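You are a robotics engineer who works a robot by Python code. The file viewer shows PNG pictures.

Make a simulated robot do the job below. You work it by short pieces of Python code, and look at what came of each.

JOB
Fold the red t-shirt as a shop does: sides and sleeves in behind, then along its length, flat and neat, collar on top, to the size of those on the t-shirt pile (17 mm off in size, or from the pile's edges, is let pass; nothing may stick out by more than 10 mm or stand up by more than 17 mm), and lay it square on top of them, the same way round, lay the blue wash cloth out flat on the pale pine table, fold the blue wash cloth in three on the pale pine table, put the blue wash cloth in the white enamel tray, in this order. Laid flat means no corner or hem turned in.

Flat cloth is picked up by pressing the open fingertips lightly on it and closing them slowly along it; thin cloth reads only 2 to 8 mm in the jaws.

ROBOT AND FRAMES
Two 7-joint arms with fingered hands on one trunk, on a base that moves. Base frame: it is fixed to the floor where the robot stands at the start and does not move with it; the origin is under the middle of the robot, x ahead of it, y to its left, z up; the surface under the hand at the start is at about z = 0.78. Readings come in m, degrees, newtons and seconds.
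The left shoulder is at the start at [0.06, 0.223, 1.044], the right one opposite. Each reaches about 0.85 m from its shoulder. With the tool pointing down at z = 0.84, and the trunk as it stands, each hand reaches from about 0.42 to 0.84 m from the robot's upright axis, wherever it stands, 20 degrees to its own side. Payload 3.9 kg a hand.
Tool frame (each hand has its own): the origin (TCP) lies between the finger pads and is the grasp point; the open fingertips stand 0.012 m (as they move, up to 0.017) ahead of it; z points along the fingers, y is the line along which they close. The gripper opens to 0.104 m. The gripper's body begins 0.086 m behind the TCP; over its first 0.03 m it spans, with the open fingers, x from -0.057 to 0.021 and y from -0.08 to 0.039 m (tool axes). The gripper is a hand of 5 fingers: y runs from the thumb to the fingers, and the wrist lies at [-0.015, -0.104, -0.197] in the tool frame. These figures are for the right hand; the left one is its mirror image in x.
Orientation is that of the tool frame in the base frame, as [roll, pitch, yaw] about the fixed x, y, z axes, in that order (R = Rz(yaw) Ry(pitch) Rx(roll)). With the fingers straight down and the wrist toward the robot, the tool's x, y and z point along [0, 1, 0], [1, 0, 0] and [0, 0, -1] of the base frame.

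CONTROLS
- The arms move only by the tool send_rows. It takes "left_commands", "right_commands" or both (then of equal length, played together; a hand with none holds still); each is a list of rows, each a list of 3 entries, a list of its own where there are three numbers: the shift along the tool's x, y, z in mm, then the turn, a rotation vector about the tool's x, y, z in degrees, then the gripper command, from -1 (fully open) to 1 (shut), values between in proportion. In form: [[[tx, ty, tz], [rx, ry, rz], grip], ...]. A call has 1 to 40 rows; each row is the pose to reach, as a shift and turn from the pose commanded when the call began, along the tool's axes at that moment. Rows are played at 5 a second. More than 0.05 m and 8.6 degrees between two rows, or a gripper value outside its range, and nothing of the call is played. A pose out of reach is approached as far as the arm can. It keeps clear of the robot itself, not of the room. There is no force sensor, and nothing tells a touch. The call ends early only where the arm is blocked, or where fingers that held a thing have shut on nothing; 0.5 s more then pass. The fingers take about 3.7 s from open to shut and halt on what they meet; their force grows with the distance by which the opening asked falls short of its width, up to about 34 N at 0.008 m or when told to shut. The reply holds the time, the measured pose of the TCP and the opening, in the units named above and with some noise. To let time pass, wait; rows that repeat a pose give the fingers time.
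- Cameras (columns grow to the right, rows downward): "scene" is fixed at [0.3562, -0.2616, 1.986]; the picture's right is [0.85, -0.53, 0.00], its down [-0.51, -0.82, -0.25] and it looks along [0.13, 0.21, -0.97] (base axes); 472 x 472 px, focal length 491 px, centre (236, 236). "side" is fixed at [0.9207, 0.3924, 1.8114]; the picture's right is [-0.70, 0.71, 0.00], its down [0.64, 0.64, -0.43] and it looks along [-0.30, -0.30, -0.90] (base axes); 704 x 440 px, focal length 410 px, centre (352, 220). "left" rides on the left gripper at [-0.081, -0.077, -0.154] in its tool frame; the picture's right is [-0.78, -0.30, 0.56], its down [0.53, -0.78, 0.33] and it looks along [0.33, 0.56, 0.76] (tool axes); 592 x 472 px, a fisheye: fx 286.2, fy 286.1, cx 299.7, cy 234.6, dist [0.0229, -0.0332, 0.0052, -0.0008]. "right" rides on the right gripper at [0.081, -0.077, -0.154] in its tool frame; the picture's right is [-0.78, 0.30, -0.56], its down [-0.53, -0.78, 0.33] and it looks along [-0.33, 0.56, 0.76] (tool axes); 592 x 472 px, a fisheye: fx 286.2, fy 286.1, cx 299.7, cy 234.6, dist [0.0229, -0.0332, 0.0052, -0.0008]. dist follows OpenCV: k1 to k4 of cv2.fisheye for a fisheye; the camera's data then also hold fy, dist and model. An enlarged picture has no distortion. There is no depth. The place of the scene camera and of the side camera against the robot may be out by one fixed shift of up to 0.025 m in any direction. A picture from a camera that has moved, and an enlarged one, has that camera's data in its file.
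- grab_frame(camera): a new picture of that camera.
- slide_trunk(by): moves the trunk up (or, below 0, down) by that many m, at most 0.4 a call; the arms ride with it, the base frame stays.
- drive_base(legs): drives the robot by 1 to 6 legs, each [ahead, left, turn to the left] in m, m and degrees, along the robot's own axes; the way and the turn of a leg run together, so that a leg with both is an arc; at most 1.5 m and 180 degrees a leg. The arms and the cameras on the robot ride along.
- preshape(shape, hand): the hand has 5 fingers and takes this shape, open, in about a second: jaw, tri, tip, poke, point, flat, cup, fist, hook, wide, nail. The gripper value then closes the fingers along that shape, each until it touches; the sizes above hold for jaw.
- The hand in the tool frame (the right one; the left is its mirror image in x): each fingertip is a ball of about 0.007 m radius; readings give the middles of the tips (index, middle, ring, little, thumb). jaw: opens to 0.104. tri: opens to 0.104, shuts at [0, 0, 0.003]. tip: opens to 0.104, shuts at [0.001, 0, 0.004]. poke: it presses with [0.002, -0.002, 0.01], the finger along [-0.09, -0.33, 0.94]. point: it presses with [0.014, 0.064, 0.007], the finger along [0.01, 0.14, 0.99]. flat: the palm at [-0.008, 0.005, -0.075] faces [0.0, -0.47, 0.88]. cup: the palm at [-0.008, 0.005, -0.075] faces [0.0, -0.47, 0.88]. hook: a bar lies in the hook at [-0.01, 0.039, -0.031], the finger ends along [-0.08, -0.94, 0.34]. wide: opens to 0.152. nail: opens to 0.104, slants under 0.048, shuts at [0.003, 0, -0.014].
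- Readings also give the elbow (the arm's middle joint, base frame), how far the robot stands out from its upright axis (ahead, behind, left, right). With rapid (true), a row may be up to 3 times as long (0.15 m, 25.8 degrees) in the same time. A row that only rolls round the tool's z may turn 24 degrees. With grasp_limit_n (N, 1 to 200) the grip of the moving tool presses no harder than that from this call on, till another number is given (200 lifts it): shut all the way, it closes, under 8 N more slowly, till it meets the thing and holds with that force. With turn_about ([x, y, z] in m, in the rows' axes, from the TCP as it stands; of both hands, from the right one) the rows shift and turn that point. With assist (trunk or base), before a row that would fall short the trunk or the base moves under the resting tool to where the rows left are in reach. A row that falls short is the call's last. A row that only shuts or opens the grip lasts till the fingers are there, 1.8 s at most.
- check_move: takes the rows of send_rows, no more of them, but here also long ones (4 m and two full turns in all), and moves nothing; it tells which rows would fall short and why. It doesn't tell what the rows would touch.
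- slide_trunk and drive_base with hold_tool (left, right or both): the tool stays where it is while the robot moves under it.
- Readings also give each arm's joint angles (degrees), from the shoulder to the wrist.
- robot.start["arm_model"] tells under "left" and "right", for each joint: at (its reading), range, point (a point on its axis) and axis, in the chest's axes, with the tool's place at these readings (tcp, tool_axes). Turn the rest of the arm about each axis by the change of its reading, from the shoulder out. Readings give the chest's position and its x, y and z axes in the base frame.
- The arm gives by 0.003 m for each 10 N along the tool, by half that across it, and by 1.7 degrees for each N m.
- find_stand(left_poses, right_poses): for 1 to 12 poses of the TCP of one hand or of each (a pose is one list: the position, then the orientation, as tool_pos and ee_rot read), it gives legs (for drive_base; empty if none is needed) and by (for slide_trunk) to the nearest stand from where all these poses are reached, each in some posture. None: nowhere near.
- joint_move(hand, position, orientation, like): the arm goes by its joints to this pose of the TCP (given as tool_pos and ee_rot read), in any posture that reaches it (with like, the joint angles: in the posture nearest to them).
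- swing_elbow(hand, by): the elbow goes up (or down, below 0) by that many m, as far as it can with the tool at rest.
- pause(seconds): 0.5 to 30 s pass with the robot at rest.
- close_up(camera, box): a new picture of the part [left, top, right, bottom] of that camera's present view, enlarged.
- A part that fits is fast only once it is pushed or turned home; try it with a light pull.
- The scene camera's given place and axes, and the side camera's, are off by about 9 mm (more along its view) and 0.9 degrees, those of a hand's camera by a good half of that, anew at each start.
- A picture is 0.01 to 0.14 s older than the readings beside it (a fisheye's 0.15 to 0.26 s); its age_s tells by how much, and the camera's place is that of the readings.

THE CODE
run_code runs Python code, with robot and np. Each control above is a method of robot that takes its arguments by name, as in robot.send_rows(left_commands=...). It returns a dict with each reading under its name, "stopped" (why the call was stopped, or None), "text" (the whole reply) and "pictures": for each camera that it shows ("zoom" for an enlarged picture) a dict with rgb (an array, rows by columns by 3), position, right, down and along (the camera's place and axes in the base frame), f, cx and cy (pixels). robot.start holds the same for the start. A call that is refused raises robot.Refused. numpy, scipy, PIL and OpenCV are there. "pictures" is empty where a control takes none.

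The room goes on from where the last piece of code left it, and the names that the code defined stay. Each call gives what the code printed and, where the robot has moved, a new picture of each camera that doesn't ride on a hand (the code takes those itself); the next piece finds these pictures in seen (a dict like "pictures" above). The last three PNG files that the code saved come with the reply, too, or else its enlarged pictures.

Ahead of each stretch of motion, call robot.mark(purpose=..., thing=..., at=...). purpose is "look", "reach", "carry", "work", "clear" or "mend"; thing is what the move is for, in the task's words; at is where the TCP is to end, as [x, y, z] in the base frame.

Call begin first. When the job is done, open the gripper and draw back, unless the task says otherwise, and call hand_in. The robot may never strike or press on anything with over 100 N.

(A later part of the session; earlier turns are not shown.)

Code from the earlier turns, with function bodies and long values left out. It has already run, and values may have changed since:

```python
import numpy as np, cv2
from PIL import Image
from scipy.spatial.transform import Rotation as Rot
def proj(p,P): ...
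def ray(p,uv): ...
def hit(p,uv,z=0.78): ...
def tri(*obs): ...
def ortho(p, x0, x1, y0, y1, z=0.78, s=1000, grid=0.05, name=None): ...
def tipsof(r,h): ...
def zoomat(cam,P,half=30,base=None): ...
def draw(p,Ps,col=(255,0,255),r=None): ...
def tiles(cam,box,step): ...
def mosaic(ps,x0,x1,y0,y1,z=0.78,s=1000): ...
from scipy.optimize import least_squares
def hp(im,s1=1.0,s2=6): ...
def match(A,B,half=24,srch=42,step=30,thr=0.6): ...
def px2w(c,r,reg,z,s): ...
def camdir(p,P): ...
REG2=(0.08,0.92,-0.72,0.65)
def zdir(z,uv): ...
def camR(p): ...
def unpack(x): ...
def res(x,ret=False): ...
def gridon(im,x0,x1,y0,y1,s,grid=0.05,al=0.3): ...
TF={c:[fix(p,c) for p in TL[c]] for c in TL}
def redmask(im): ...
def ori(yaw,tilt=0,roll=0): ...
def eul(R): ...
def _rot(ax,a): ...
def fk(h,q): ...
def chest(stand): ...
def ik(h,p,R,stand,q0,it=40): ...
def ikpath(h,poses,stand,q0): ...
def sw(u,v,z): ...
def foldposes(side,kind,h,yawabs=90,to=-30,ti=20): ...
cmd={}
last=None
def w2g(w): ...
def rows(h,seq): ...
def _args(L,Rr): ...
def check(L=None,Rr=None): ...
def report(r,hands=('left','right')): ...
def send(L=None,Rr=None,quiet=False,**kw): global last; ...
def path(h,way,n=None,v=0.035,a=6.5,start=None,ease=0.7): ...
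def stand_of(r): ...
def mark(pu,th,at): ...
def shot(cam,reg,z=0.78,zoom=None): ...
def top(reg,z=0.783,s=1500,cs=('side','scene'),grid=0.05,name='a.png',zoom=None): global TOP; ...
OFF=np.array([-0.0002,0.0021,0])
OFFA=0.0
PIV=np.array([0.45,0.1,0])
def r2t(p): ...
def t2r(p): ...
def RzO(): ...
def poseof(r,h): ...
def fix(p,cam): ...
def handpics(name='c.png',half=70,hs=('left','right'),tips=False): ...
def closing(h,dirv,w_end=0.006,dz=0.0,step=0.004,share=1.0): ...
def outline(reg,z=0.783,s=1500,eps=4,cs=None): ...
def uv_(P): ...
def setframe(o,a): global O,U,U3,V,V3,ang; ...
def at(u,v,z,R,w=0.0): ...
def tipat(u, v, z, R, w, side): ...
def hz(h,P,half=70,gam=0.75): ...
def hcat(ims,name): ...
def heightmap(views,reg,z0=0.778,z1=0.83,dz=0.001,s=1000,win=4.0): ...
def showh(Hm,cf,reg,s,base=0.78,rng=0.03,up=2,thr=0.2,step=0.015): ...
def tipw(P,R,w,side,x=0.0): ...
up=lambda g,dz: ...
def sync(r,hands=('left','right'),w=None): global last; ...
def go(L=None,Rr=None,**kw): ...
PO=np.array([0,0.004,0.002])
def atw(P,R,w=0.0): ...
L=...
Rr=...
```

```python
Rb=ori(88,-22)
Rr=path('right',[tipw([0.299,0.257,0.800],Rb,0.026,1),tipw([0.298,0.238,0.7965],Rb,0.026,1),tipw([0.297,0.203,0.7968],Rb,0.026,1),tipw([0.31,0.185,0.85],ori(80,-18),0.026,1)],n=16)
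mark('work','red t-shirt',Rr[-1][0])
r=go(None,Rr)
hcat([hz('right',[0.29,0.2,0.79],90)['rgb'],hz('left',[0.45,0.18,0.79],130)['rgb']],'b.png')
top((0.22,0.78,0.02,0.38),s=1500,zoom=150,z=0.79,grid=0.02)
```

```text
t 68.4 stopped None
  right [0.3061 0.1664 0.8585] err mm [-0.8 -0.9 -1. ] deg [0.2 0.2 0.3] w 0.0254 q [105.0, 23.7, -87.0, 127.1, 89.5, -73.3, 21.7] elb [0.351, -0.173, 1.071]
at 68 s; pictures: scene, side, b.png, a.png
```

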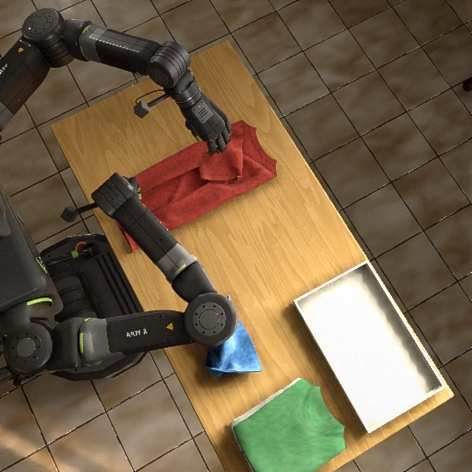

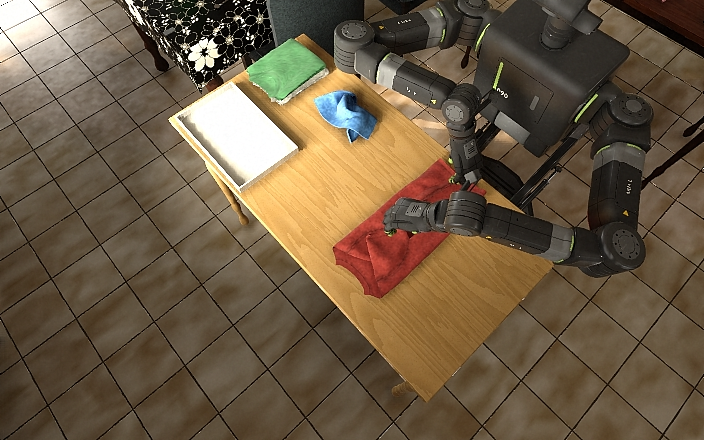

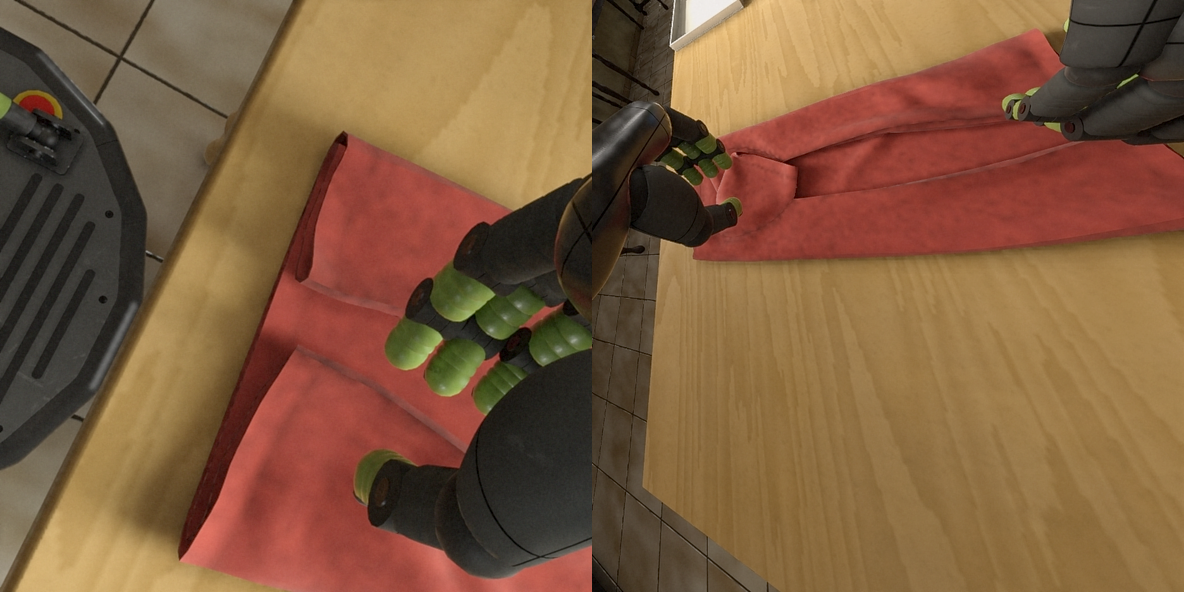

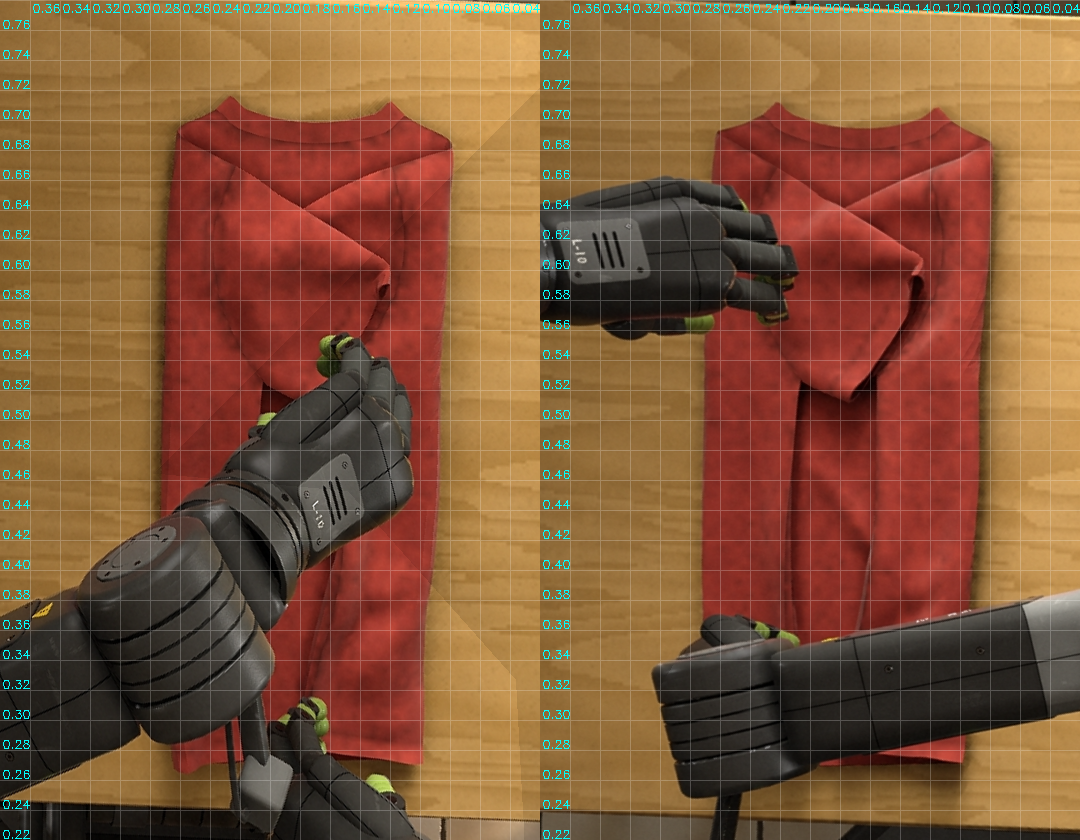

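```python
reg=(0.19,0.30,-0.62,0.55)
m1=mosaic(TF['side'],*reg,z=0.78,s=1300);m2=mosaic(TF['scene'],*reg,z=0.78,s=1300)
Image.fromarray(np.vstack([gridon(m1,*reg,1300,0.05,0.2),gridon(m2,*reg,1300,0.05,0.2)])).save('a.png')
def woodedge(ps,y):
    rg=(0.19,0.27,y-0.01,y+0.01);m=mosaic(ps,*rg,z=0.78,s=2000).astype(float).mean(1)
    g=np.abs(np.diff(m[:,0]-m[:,2]));return round(0.27-(g.argmax()+1)/2000,4)
for y in[0.45,0.35,0.25,0.18,0.0,-0.1,-0.2,-0.3,-0.45]: print(y,woodedge(TF['side'],y),woodedge(TF['scene'],y))
hcat([hz('left',[0.235,0.18,0.78],70,0.6)['rgb'],hz('right',[0.235,0.25,0.78],70,0.6)['rgb']],'b.png')
for stand in[(-0.25,0.185,-2.3),(-0.2,0.185,-2.3),(-0.05,0.185,-2.3),(-0.1,0.185,-2.3)]:
    print(stand)
    for h,sg in(('left',1),('right',-1)):
        y=0.182+sg*0.057
        ps_=[tipw([0.305,y,0.792],ori(-2.3-sg*35,-3),0.04,1),tipw([0.243,y,0.792],ori(-2.3-sg*22,50),0.04,1),tipw([0.24,y,0.9],ori(-2.3-sg*25,35),0.0,1),tipw([0.33,y,0.98],ori(-2.3-sg*30,10),0.0,1),tipw([0.5,y,0.93],ori(-2.3-sg*35,0,sg*-8),0.0,1),tipw([0.62,y-0.015,0.81],ori(-2.3-sg*35,-12,-sg*10),0.0,1)]
        o=ikpath(h,[(a,b) for a,b,_ in ps_],stand,np.array(last[h+'_joint angles']))
        print('  ',h,[round(a[0]*1000) for a in o],[round(a[1]) for a in o],[float(round(a[2][2],2)) for a in o],o[1][3].round())
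```

```text
0.45 0.2425 0.2405
0.35 0.239 0.2365
0.25 0.2345 0.2345
0.18 0.232 0.232
0.0 0.225 0.225
-0.1 0.2215 0.221
-0.2 0.218 0.217
-0.3 0.2135 0.213
-0.45 0.207 0.261
(-0.25, 0.185, -2.3)
   left [0, 0, 0, 0, 0, 133] [37, 16, 4, 39, 23, 1] [1.0, 0.86, 0.95, 1.06, 1.07, 1.01] [ 43.  51. -78. 128. -48. -53.  94.]
   right [0, 0, 0, 0, 2, 144] [40, 18, 6, 42, 5, 1] [1.02, 0.86, 0.96, 1.07, 1.09, 1.0] [ 51.  45. -87. 126. -46. -60.  94.]
(-0.2, 0.185, -2.3)
   left [0, 0, 59, 0, 0, 89] [26, 9, 1, 28, 44, 1] [1.0, 0.87, 0.95, 1.05, 1.04, 1.01] [ 43.  53. -87. 135. -54. -62.  95.]
   right [0, 0, 35, 0, 0, 79] [28, 11, 1, 31, 37, 20] [1.02, 0.86, 0.96, 1.06, 1.05, 1.02] [ 53.  46. -96. 133. -51. -69.  95.]
(-0.05, 0.185, -2.3)
   left [33, 11, 420, 2, 0, 0] [1, 1, 1, 1, 41, 39] [0.99, 0.84, 1.01, 1.07, 1.02, 1.0] [  45.   46. -124.  143.  -79.  -91.   91.]
   right [15, 4, 237, 0, 0, 0] [1, 1, 1, 3, 25, 32] [1.01, 0.83, 0.86, 0.97, 0.95, 0.96] [  49.   40. -126.  143.  -75.  -96.   89.]
(-0.1, 0.185, -2.3)
   left [0, 1, 265, 0, 0, 0] [6, 1, 1, 9, 41, 5] [1.0, 0.86, 0.96, 1.05, 1.02, 1.03] [  44.   51. -110.  143.  -70.  -80.   93.]
   right [0, 0, 194, 0, 0, 7] [8, 2, 1, 12, 41, 1] [1.02, 0.86, 0.94, 1.04, 1.02, 1.03] [  55.   42. -120.  142.  -65.  -90.   94.]
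at 68 s; pictures: a.png, b.png
```

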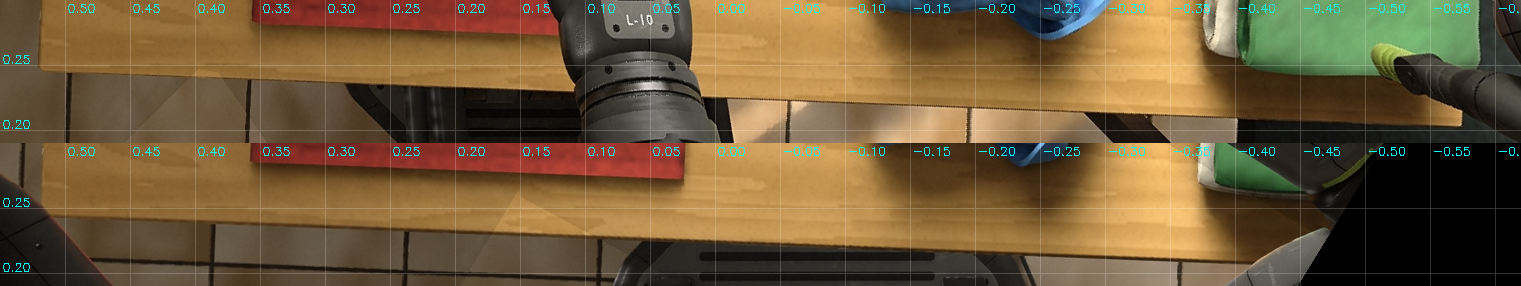

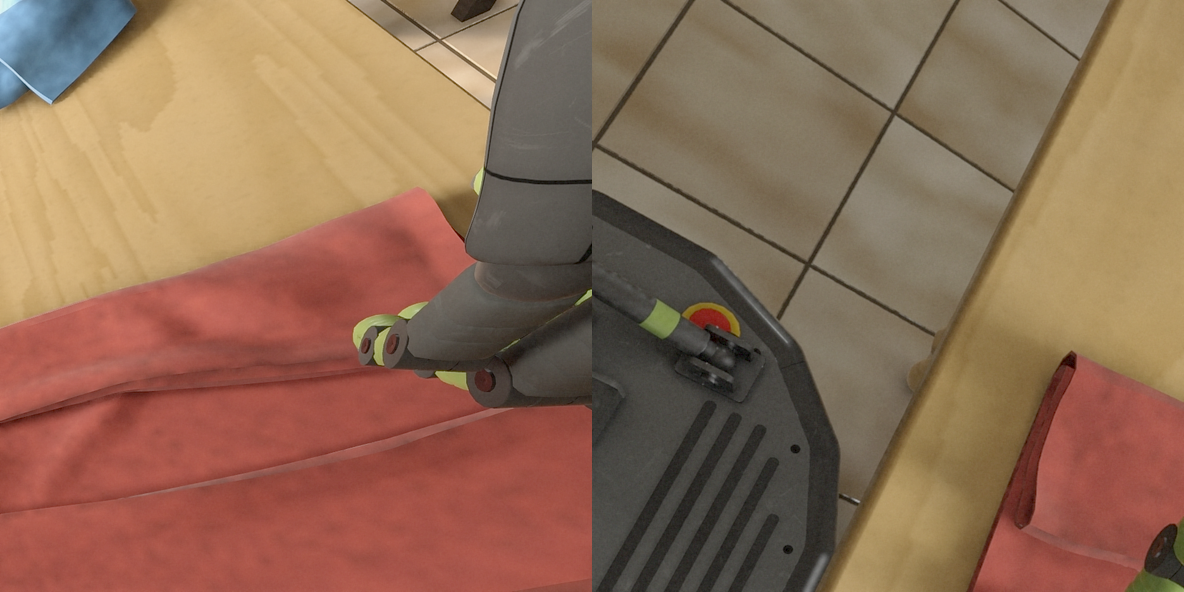

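```python
def recal(hs=('left','right'),zs=0.78,apply=True):
    # offset of the told hand-camera places against the table's wood grain
    global OFF,OFFA
    A=[];Bp=[]
    for h in hs:
        ps=[fix(p,h) for p in tiles(h,[140,60,580,460] if h=='left' else [12,60,452,460],150)]
        M=mosaic(ps,*REG2,z=0.7802,s=1000)
        m=match(REFW,M,half=20,srch=18,step=16,thr=0.45);n=0
        for c,r_,c2,r2 in m:
            ok=True
            for I,cc,rr in((REFW,c,r_),(M,c2,r2)):
                col=I[int(rr)-20:int(rr)+20,int(cc)-20:int(cc)+20].reshape(-1,3).astype(float)
                ok&=((col[:,0]>1.1*col[:,1])&(col[:,0]<1.7*col[:,1])&(col[:,0]>1.6*col[:,2])&(col[:,0]>70)).mean()>0.97
            if ok:A.append(px2w(c,r_,REG2,.78,1000));Bp.append(px2w(c2,r2,REG2,.78,1000));n+=1
        if n: print(h,n,np.median(np.array(Bp[-n:])-np.array(A[-n:]),0).round(4))
    if len(A)<6: print('too few');return
    A=np.array(A);Bp=np.array([t2r(b) for b in Bp])
    f=lambda x:np.r_[((Rot.from_euler('z',x[2],degrees=True).apply(A-PIV)+PIV+[x[0],x[1],0]-Bp)[:,:2]/0.001).ravel(),x[2]/0.2]
    s=least_squares(f,[OFF[0],OFF[1],OFFA],loss='cauchy',x_scale=[.001,.001,.2]);print('off',s.x.round(4),'med res',np.median(np.abs(s.fun)).round(2))
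    if apply: OFF=np.array([s.x[0],s.x[1],0]);OFFA=float(s.x[2])
def woodonly(M):
    c=M.astype(float);return (c[...,0]>1.1*c[...,1])&(c[...,0]<1.7*c[...,1])&(c[...,0]>1.6*c[...,2])&(c[...,0]>70)
def newref():
    global REFW
    M=mosaic(shot('side',(0.2,0.8,-0.6,0.52),0.78,110),*REG2,z=0.7802,s=1000)
    k=cv2.erode(woodonly(M).astype(np.uint8),np.ones((15,15)))>0;old=cv2.erode(woodonly(REFW).astype(np.uint8),np.ones((15,15)))>0
    REFW=np.where((k&~old)[...,None],M,REFW)
REFW=mosaic(TF['side'],*REG2,z=0.7802,s=1000);newref()
mark('reach','red t-shirt',[0.29,0.125,0.795])
wL,wR=cmd['left'][2],cmd['right'][2]
r=robot.drive_base(legs=[[-0.27,0.0,0.0]]);print(r['stopped'],r['robot x, y, heading'],r['stands out'])
recal();sync(r);report(r)
top((0.20,0.76,0.02,0.34),s=1600,zoom=150,z=0.788,grid=0.02)
```

```text
None [-0.2697, 0.1894, -2.6] [0.62, 0.42, 0.46, 0.4]
left 127 [-0.0007 -0.0004  0.    ]
right 41 [ 0.0021 -0.0019  0.    ]
off [-0.0006  0.0007 -0.0842] med res 0.74
t 71.0 stopped None
  left [0.2823 0.2122 0.9092] err mm [0. 0. 0.] deg [0. 0. 0.] w 0.0269 q [97.7, 32.0, -74.7, 87.9, 98.4, -68.8, -17.9] elb [0.094, 0.555, 1.037]
  right [0.0377 0.1786 0.858 ] err mm [0. 0. 0.] deg [0. 0. 0.] w 0.0254 q [104.9, 23.7, -87.1, 127.1, 89.5, -73.3, 21.7] elb [0.082, -0.162, 1.071]
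at 71 s; pictures: scene, side, a.png
```

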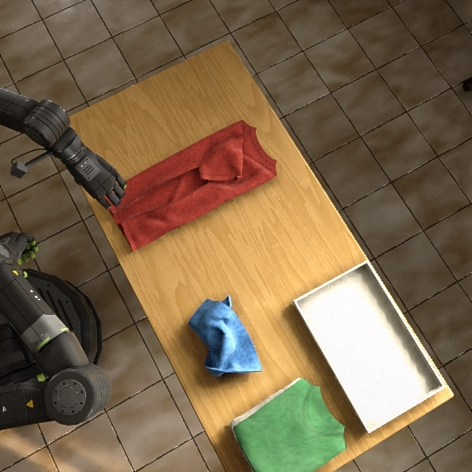

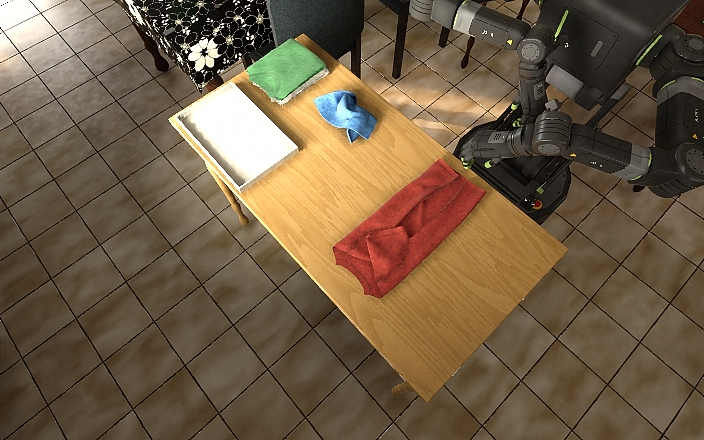

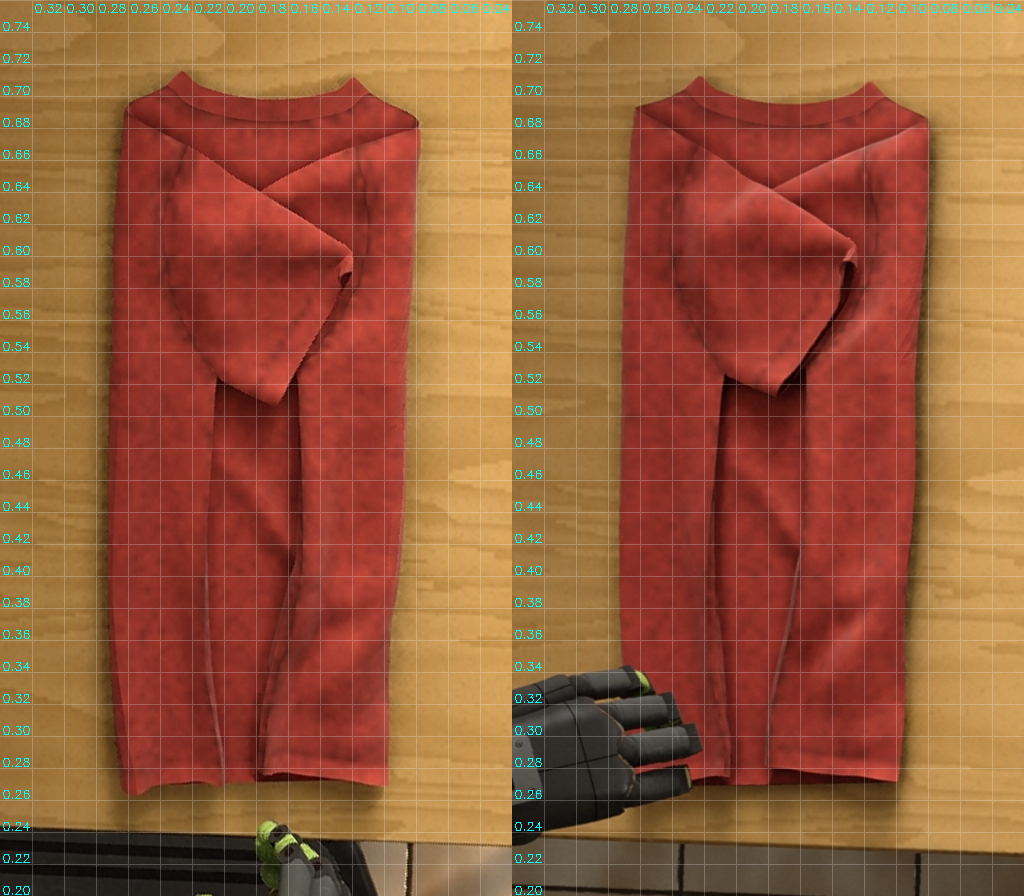

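```python
edge=lambda y:0.225+0.039*y
SG={'left':1,'right':-1}
def ft(h,P,yaw,tilt,w,roll=0):   # pose with the spot between index and middle tips at P
    return tipw(P,ori(-2.3-SG[h]*yaw,tilt,-SG[h]*roll),w,1,SG[h]*0.0025)
YH={'left':0.238,'right':0.124}
g={h:ft(h,[0.302,YH[h],0.7915],36,-3,0.05,4) for h in SG}
L=path('left',[(np.array([0.28,0.26,0.87]),ori(-50,-2),0.045),up(g['left'],0.025),up(g['left'],0.003)],n=15)+[g['left']]
Rr=path('right',[(np.array([0.15,0.11,0.87]),ori(55,-8),0.04),up(g['right'],0.028),up(g['right'],0.003)],n=15)+[g['right']]
def pull(h,x0,x1,n=14):
    out=[]
    for t in np.arange(1,n+1)/n:
        s=t*t*(3-2*t)*0.5+0.5*t;k=np.clip((t-0.33)/0.67,0,1)
        out.append(ft(h,[x0+(x1-x0)*min(1,s*1.08),YH[h],0.7915],36-14*k,-3+57*k,0.05-0.008*k*0,4*(1-k)))
    return out
PL={h:pull(h,0.302,edge(YH[h])+0.002) for h in SG}
check(L+PL['left'],Rr+PL['right'])
for h in SG: print([ (p+R@[0,-0.032,0.003]).round(3).tolist() for p,R,w in PL[h]])
mark('reach','red t-shirt',g['left'][0])
r=go(L,Rr)
handpics(half=80)
```

```text
every row is in reach
left fingertips at the last pose, as now bent (base frame): [[0.226, 0.234, 0.782], [0.232, 0.25, 0.782], [0.237, 0.266, 0.784], [0.236, 0.284, 0.793], [0.206, 0.25, 0.749]]
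right fingertips at the last pose, as now bent (base frame): [[0.222, 0.131, 0.782], [0.228, 0.115, 0.782], [0.231, 0.098, 0.784], [0.228, 0.081, 0.793], [0.201, 0.117, 0.749]]
[[0.247, 0.276, 0.796], [0.243, 0.276, 0.796], [0.239, 0.276, 0.796], [0.233, 0.276, 0.796], [0.227, 0.275, 0.793], [0.22, 0.274, 0.786], [0.213, 0.272, 0.779], [0.208, 0.269, 0.773], [0.203, 0.267, 0.766], [0.199, 0.264, 0.76], [0.196, 0.261, 0.755], [0.194, 0.258, 0.749], [0.196, 0.255, 0.744], [0.201, 0.251, 0.74]]
[[0.244, 0.091, 0.796], [0.24, 0.091, 0.796], [0.235, 0.091, 0.796], [0.229, 0.091, 0.796], [0.222, 0.091, 0.793], [0.215, 0.093, 0.786], [0.209, 0.095, 0.779], [0.202, 0.097, 0.773], [0.197, 0.099, 0.766], [0.193, 0.102, 0.76], [0.19, 0.105, 0.755], [0.188, 0.108, 0.749], [0.191, 0.111, 0.744], [0.195, 0.114, 0.74]]
t 74.6 stopped None
  left [0.275  0.2553 0.7977] err mm [-0.7 -0.7  0.9] deg [-0.1  0.1 -0.2] w 0.0491 q [89.1, 41.0, -83.6, 102.3, 69.4, -58.8, 29.6] elb [0.064, 0.599, 0.998]
  right [0.2744 0.1088 0.798 ] err mm [0.1 0.5 1.2] deg [-0.1 -0.1 -0. ] w 0.0491 q [93.0, 35.7, -88.5, 99.7, 69.1, -57.0, 33.8] elb [0.047, -0.222, 1.0109]
at 75 s; pictures: scene, side, c.png
```

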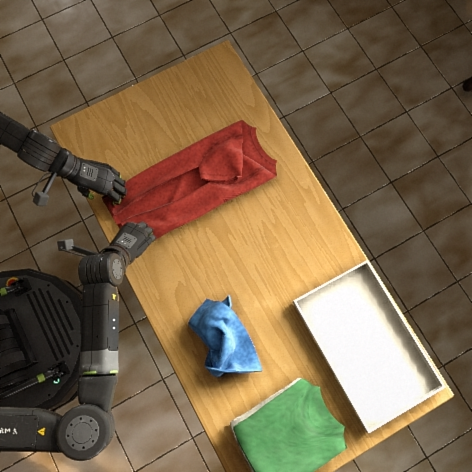

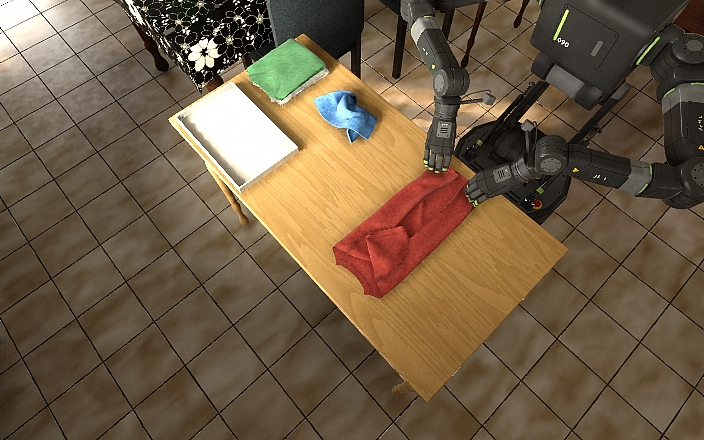

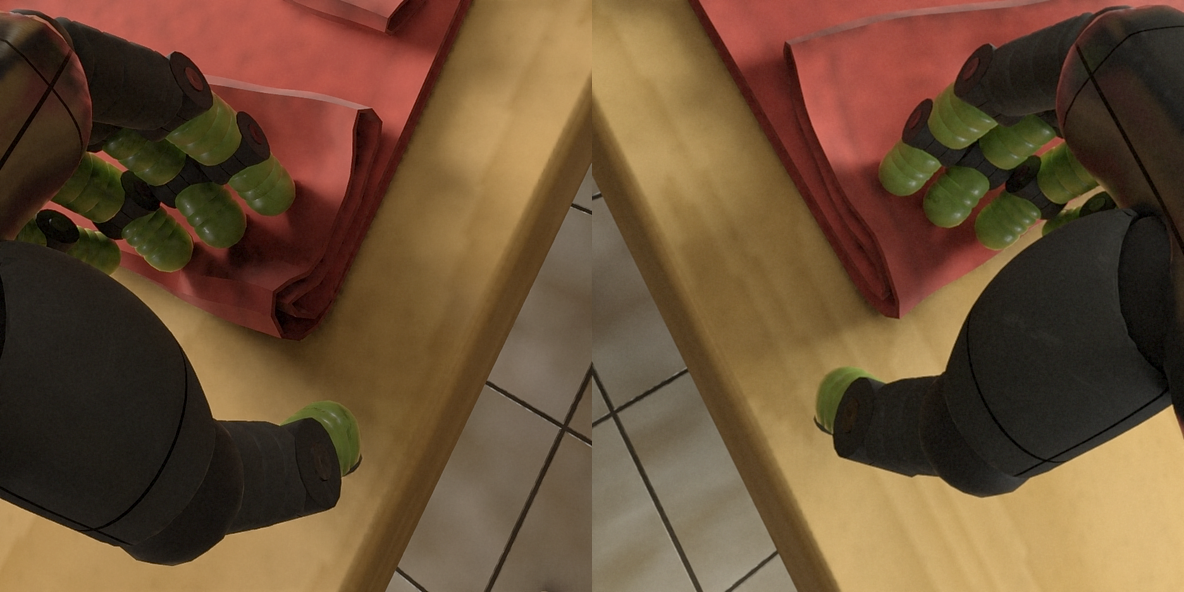

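```python
mark('work','red t-shirt',PL['left'][-1][0])
r=go(PL['left'][:5],PL['right'][:5])
handpics(half=80)
top((0.20,0.76,0.02,0.34),s=1600,zoom=150,z=0.788,grid=0.02)
```

```text
t 76.2 stopped None
  left [0.2522 0.2552 0.7963] err mm [-0.1 -0.5  0.8] deg [ 0.1 -0.2 -0.2] w 0.0495 q [87.5, 44.0, -83.4, 109.6, 63.6, -58.1, 35.6] elb [0.052, 0.613, 0.993]
  right [0.2493 0.1087 0.7966] err mm [-0.1  0.3  1.1] deg [ 0.3 -0.2  0.1] w 0.0499 q [91.4, 39.3, -88.3, 107.6, 62.9, -56.3, 40.3] elb [0.034, -0.238, 1.005]
at 76 s; pictures: scene, side, c.png, a.png
```

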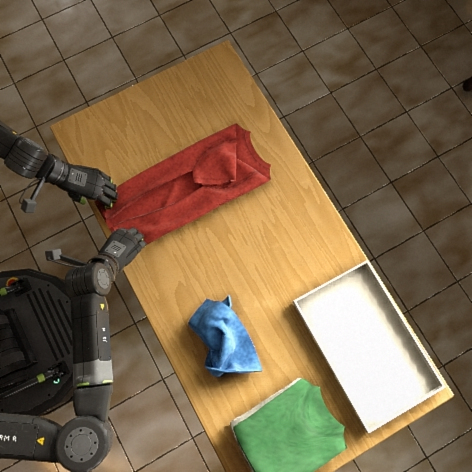

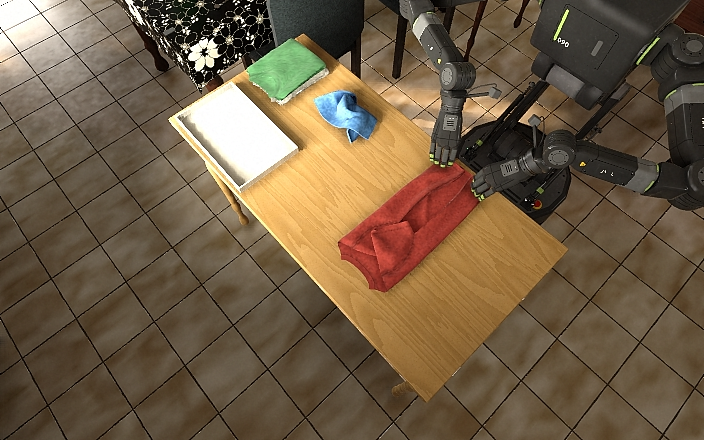

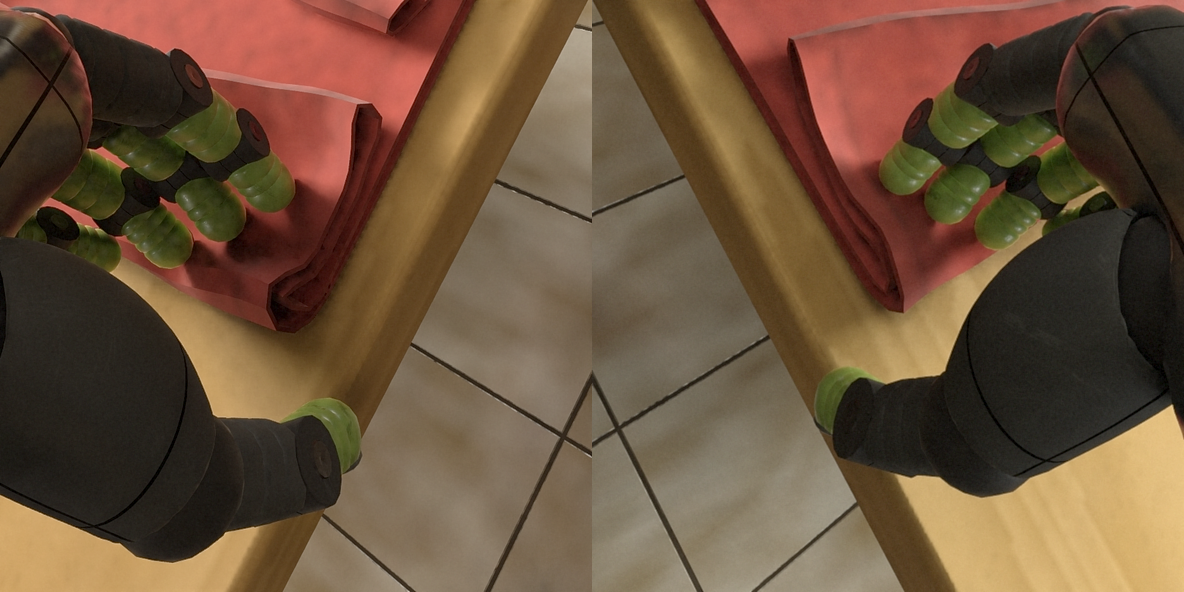

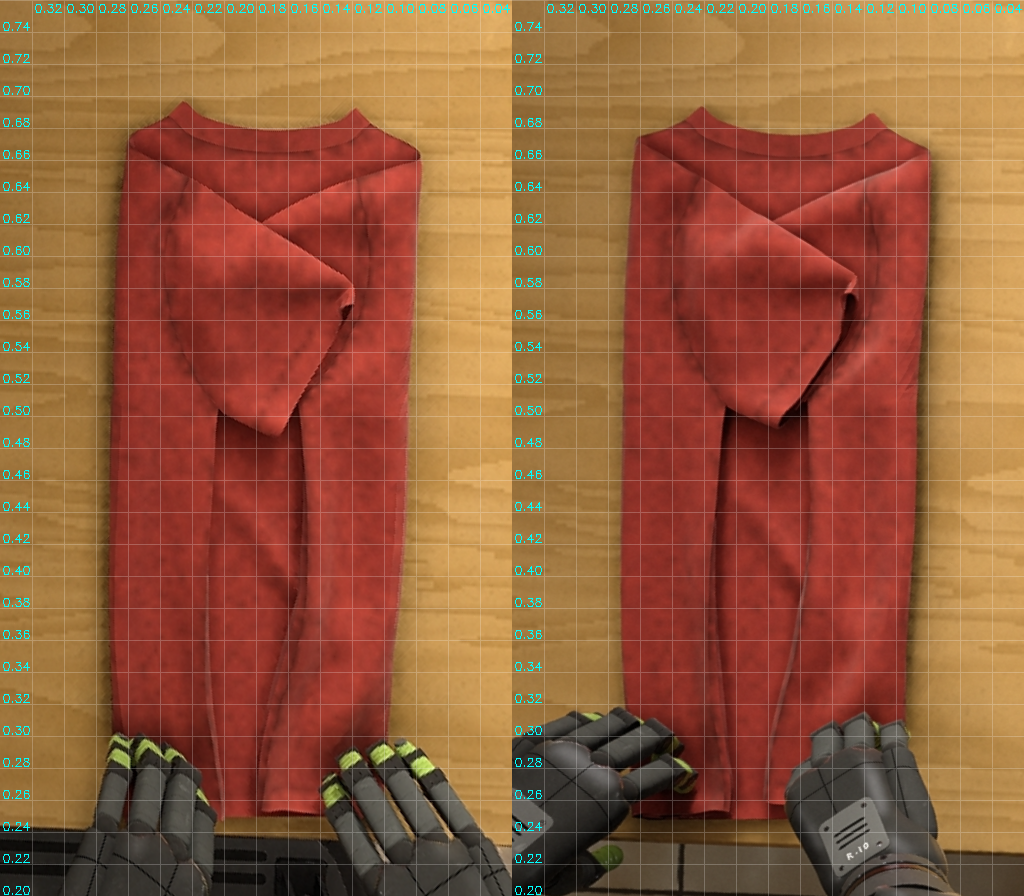

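```python
r=go(PL['left'][5:],PL['right'][5:])
for h in SG: print(tipsof(r,h).round(4))
handpics(half=70)
```

```text
t 79.1 stopped None
  left [0.2155 0.2443 0.7676] err mm [ 0.  -0.3 -0.1] deg [-0.2 -0.1 -0. ] w 0.0499 q [35.2, 47.1, -69.8, 123.4, -55.9, -48.1, 95.7] elb [-0.084, 0.633, 0.832]
  right [0.2099 0.1188 0.7686] err mm [-0.7 -0.3  0.9] deg [ 0.2 -0.   0.2] w 0.0503 q [43.7, 44.1, -79.7, 122.6, -53.9, -54.5, 96.2] elb [-0.089, -0.255, 0.838]
[[0.2328 0.2302 0.7912]
 [0.2405 0.2451 0.7915]
 [0.2446 0.2621 0.7949]
 [0.2419 0.2786 0.8018]
 [0.1996 0.2516 0.7385]]
[[0.2284 0.1318 0.7917]
 [0.2341 0.1161 0.7918]
 [0.2375 0.0983 0.7947]
 [0.2346 0.0817 0.8038]
 [0.1941 0.1134 0.7408]]
at 79 s; pictures: scene, side, c.png
```

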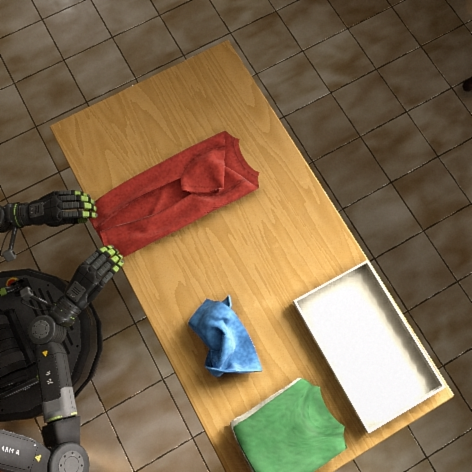

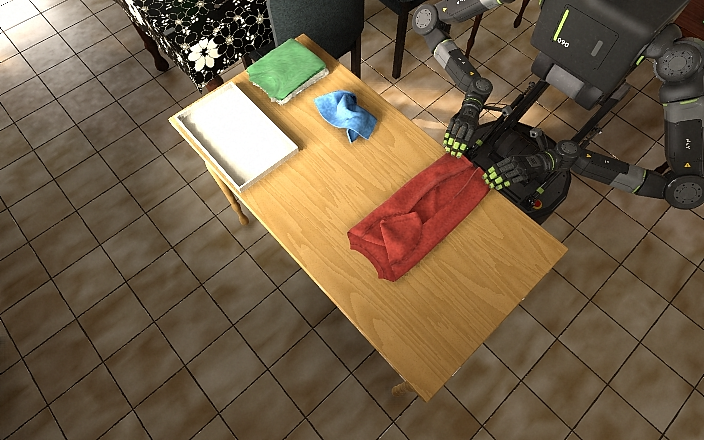

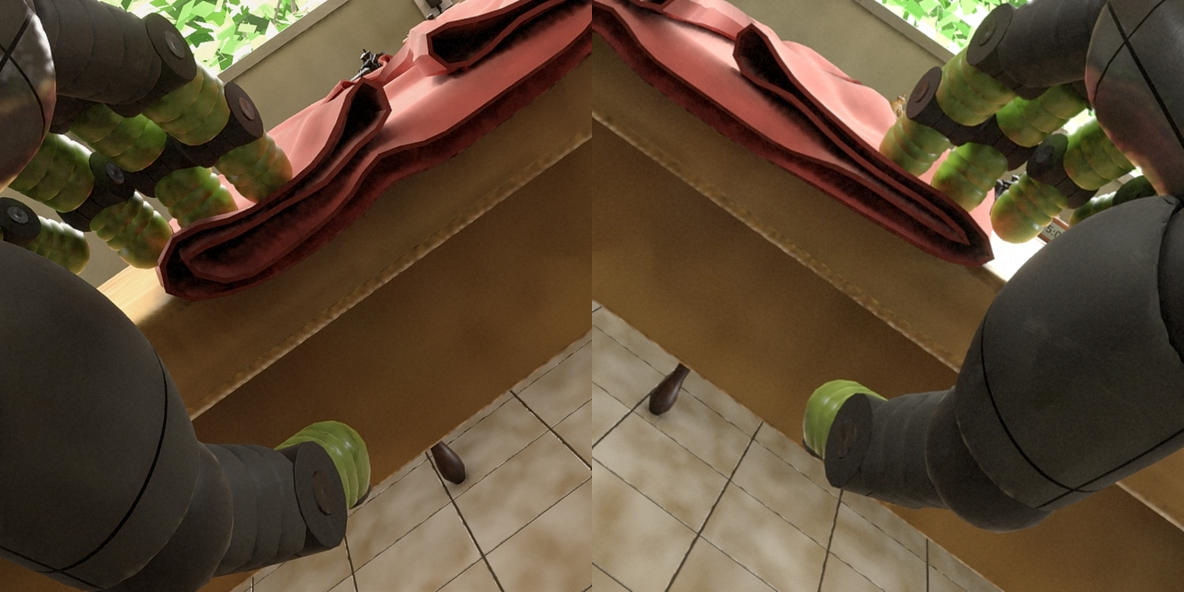

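```python
def clampseq(h,w_end=0.004,back=0.004,step=0.005):
    p,R,w0=cmd[h];out=[];ws=list(np.arange(w0-step,0.002,-step))+[0.0]
    for w in ws:
        k=np.clip((0.03-w)/0.02,0,1)
        out.append((p+R[:,1]*(w0-max(w,w_end))/2+np.array([-back*k,0,0]),R,float(w)))
    return out+[out[-1]]
r=go(clampseq('left'),clampseq('right'),grasp_limit_n=10)
for h in SG: print(r[h+'_fingertips'])
handpics(half=60)
top((0.18,0.70,0.02,0.34),s=1600,zoom=150,z=0.788,grid=0.02)
```

```text
t 82.2 stopped None
  left [0.2237 0.2391 0.7867] err mm [-0.1  0.   0.4] deg [-0.2 -0.1 -0. ] w 0.0039 q [37.7, 46.5, -69.0, 125.0, -50.5, -48.6, 91.6] elb [-0.074, 0.63, 0.835]
  right [0.2189 0.1238 0.7877] err mm [-0.4  0.2  1.4] deg [ 0.3 -0.1  0.2] w 0.0031 q [45.9, 43.3, -78.4, 123.8, -49.4, -54.7, 92.9] elb [-0.079, -0.252, 0.842]
[[-0.0062, 0.0076, 0.004], [0.0111, 0.0091, 0.0033], [0.0285, 0.0032, 0.0008], [0.0427, 0.005, -0.0115], [-0.0001, -0.0082, 0.0024]]
[[0.0071, 0.0069, 0.0049], [-0.0109, 0.0073, 0.0039], [-0.028, 0.0007, 0.0012], [-0.0429, 0.0041, -0.0127], [-0.0003, -0.0107, 0.0023]]
at 82 s; pictures: scene, side, c.png, a.png
```

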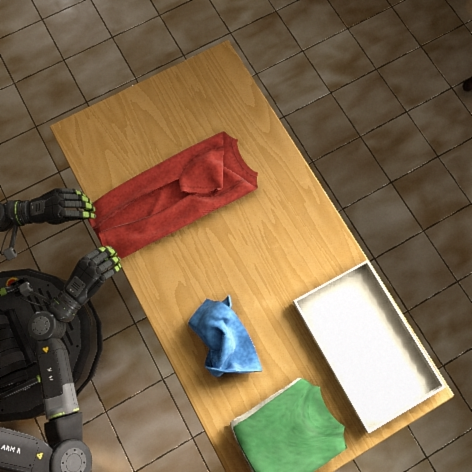

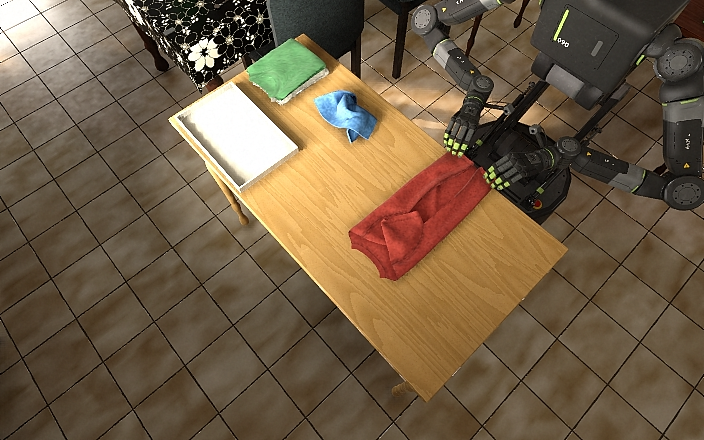

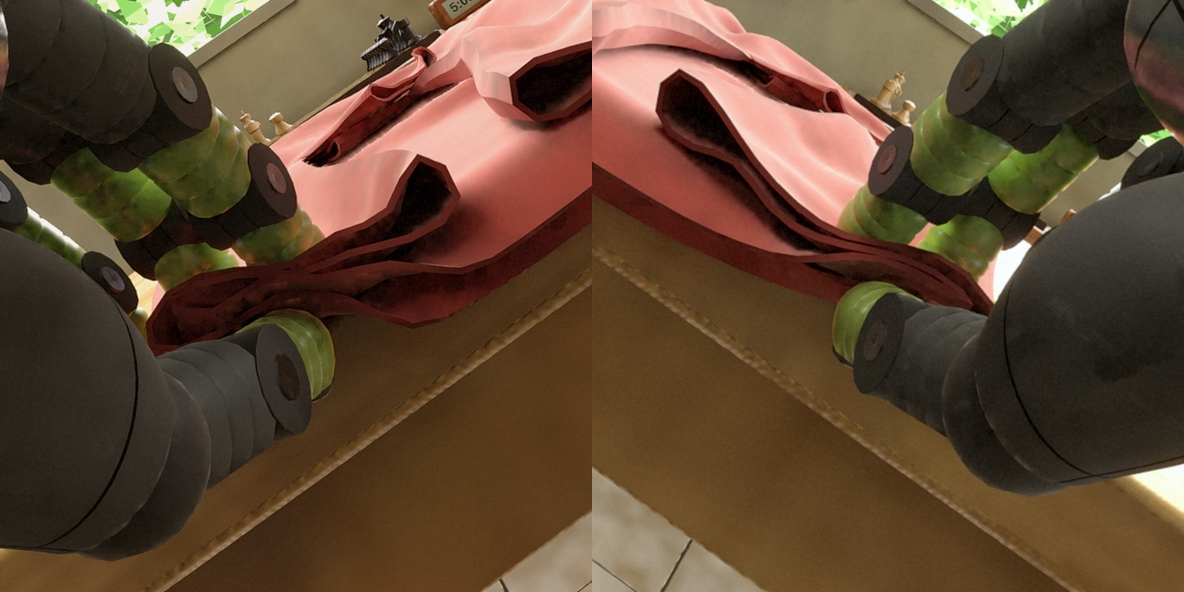

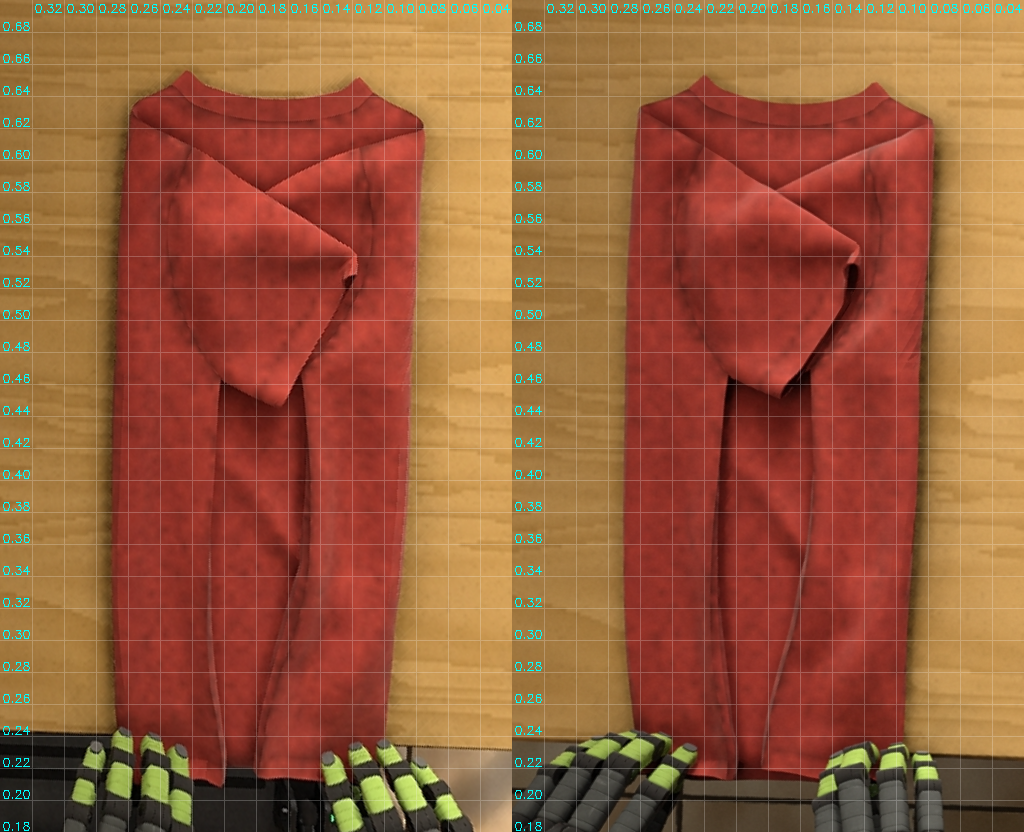

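```python
def hp_(h,x,z,yc,yaw,tilt,roll=0,w=0.0,half=0.0577):
    R=ori(-2.3-SG[h]*yaw,tilt,-SG[h]*roll)
    return (np.array([x+0.04*SG[h]*half,yc+SG[h]*half,z])-R@np.array([0,0,0.003]),R,w)
P1={h:path(h,[hp_(h,0.229,0.812,0.1815,22,50),hp_(h,0.252,0.865,0.181,25,38),hp_(h,0.292,0.915,0.179,29,18,2)],n=12) for h in SG}
mark('work','red t-shirt',[0.612,0.224,0.806])
r=go(P1['left'],P1['right'])
r=robot.drive_base(legs=[[0.21,0.0,0.0]]);print(r['stopped'],r['robot x, y, heading'])
recal();sync(r,w=0.0);report(r)
handpics(half=130)
top((0.30,0.70,0.02,0.34),s=1600,zoom=150,z=0.788,grid=0.02)
```

```text
t 85.3 stopped None
  left [0.2932 0.2368 0.9174] err mm [-0.3 -0.5 -0.5] deg [-0.2  0.2  0.1] w 0.0035 q [88.9, 43.9, -70.6, 114.8, 51.8, -60.9, 46.2] elb [0.055, 0.613, 1.002]
  right [0.2886 0.1212 0.9188] err mm [-0.3  0.4  0.9] deg [ 0.1  0.1 -0. ] w 0.0016 q [92.3, 39.8, -74.5, 113.5, 50.1, -61.2, 50.2] elb [0.034, -0.241, 1.013]
None [-0.0587, 0.1783, -2.6]
left 82 [-0.0001 -0.0011  0.    ]
right 129 [ 0.0014 -0.0009  0.    ]
off [ 0.0005 -0.0003  0.0335] med res 0.59
t 87.5 stopped None
  left [0.5039 0.2292 0.9165] err mm [0. 0. 0.] deg [0. 0. 0.] w 0.0035 q [88.9, 43.9, -70.6, 114.7, 51.8, -60.8, 46.2] elb [0.265, 0.604, 1.002]
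  right [0.4987 0.1131 0.9179] err mm [0. 0. 0.] deg [0. 0. 0.] w 0.0016 q [92.2, 39.8, -74.5, 113.5, 50.1, -61.2, 50.2] elb [0.244, -0.25, 1.013]
at 88 s; pictures: scene, side, c.png, a.png
```

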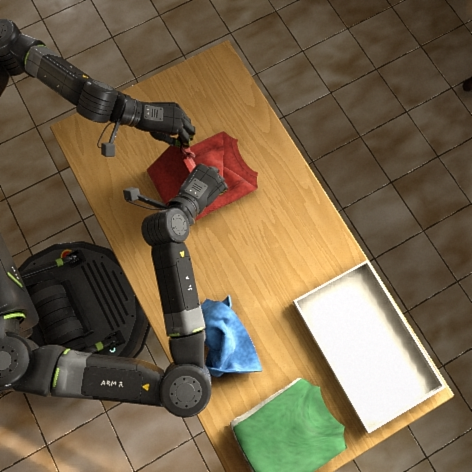

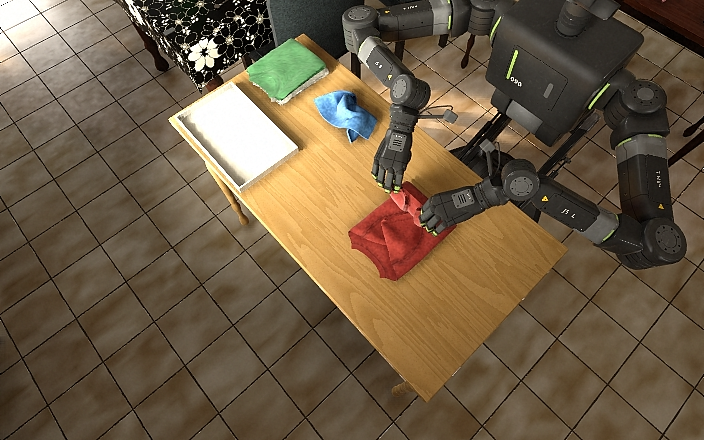

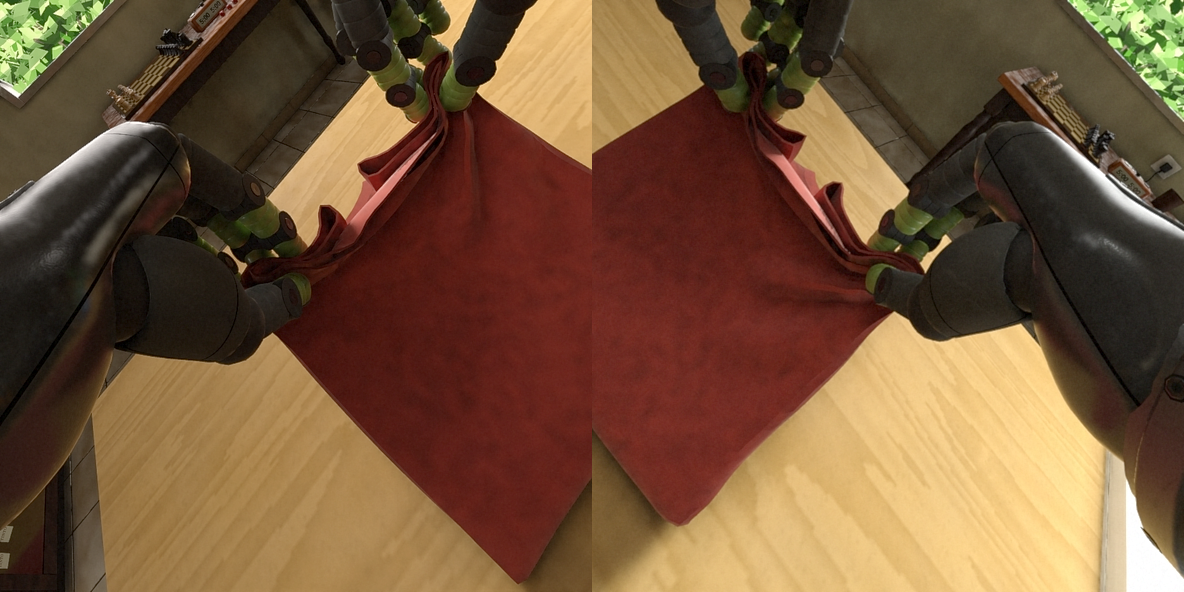

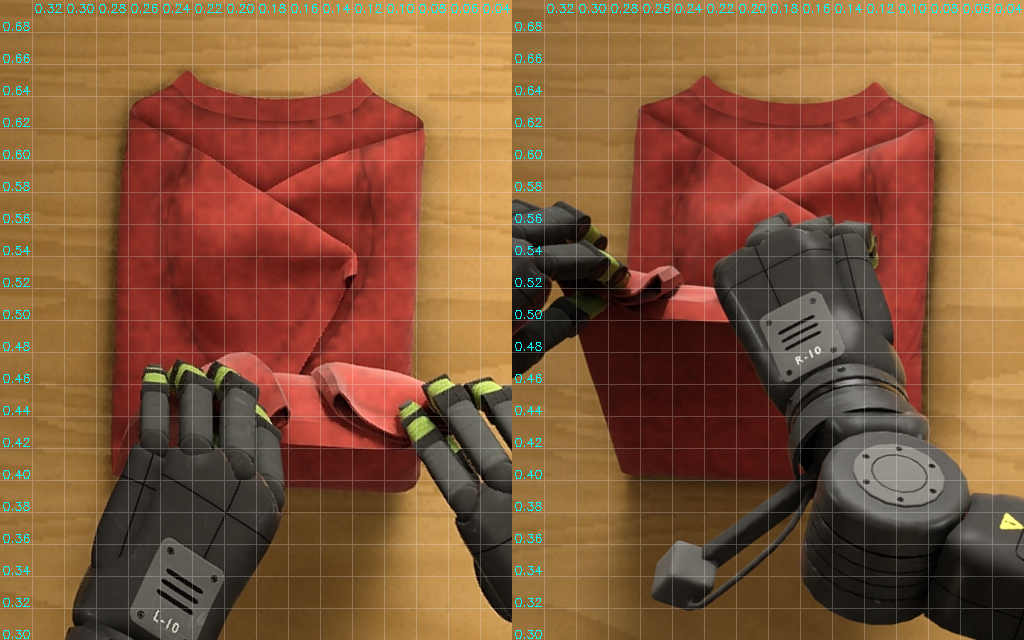

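```python
P2={h:path(h,[hp_(h,0.565,0.875,0.1695,31,8,5),hp_(h,0.598,0.838,0.168,33,-2,7),hp_(h,0.609,0.812,0.1675,34,-8,8)],n=12) for h in SG}
r=go(P2['left'],P2['right'])
handpics(half=130)
top((0.36,0.70,0.02,0.34),s=2000,zoom=150,z=0.795,grid=0.02)
```

```text
t 90.9 stopped None
  left [0.611  0.225  0.8158] err mm [-0.9 -0.3  0.9] deg [ 0.1 -0.1  0. ] w 0.0035 q [90.4, 19.6, -73.3, 58.5, 80.2, -66.8, 5.3] elb [0.325, 0.479, 0.996]
  right [0.6069 0.1096 0.8157] err mm [-0.3 -0.   0.8] deg [ 0.1 -0.  -0. ] w 0.0016 q [91.7, 15.7, -75.8, 55.7, 81.3, -65.3, 6.6] elb [0.305, -0.128, 1.002]
at 91 s; pictures: scene, side, c.png, a.png
```

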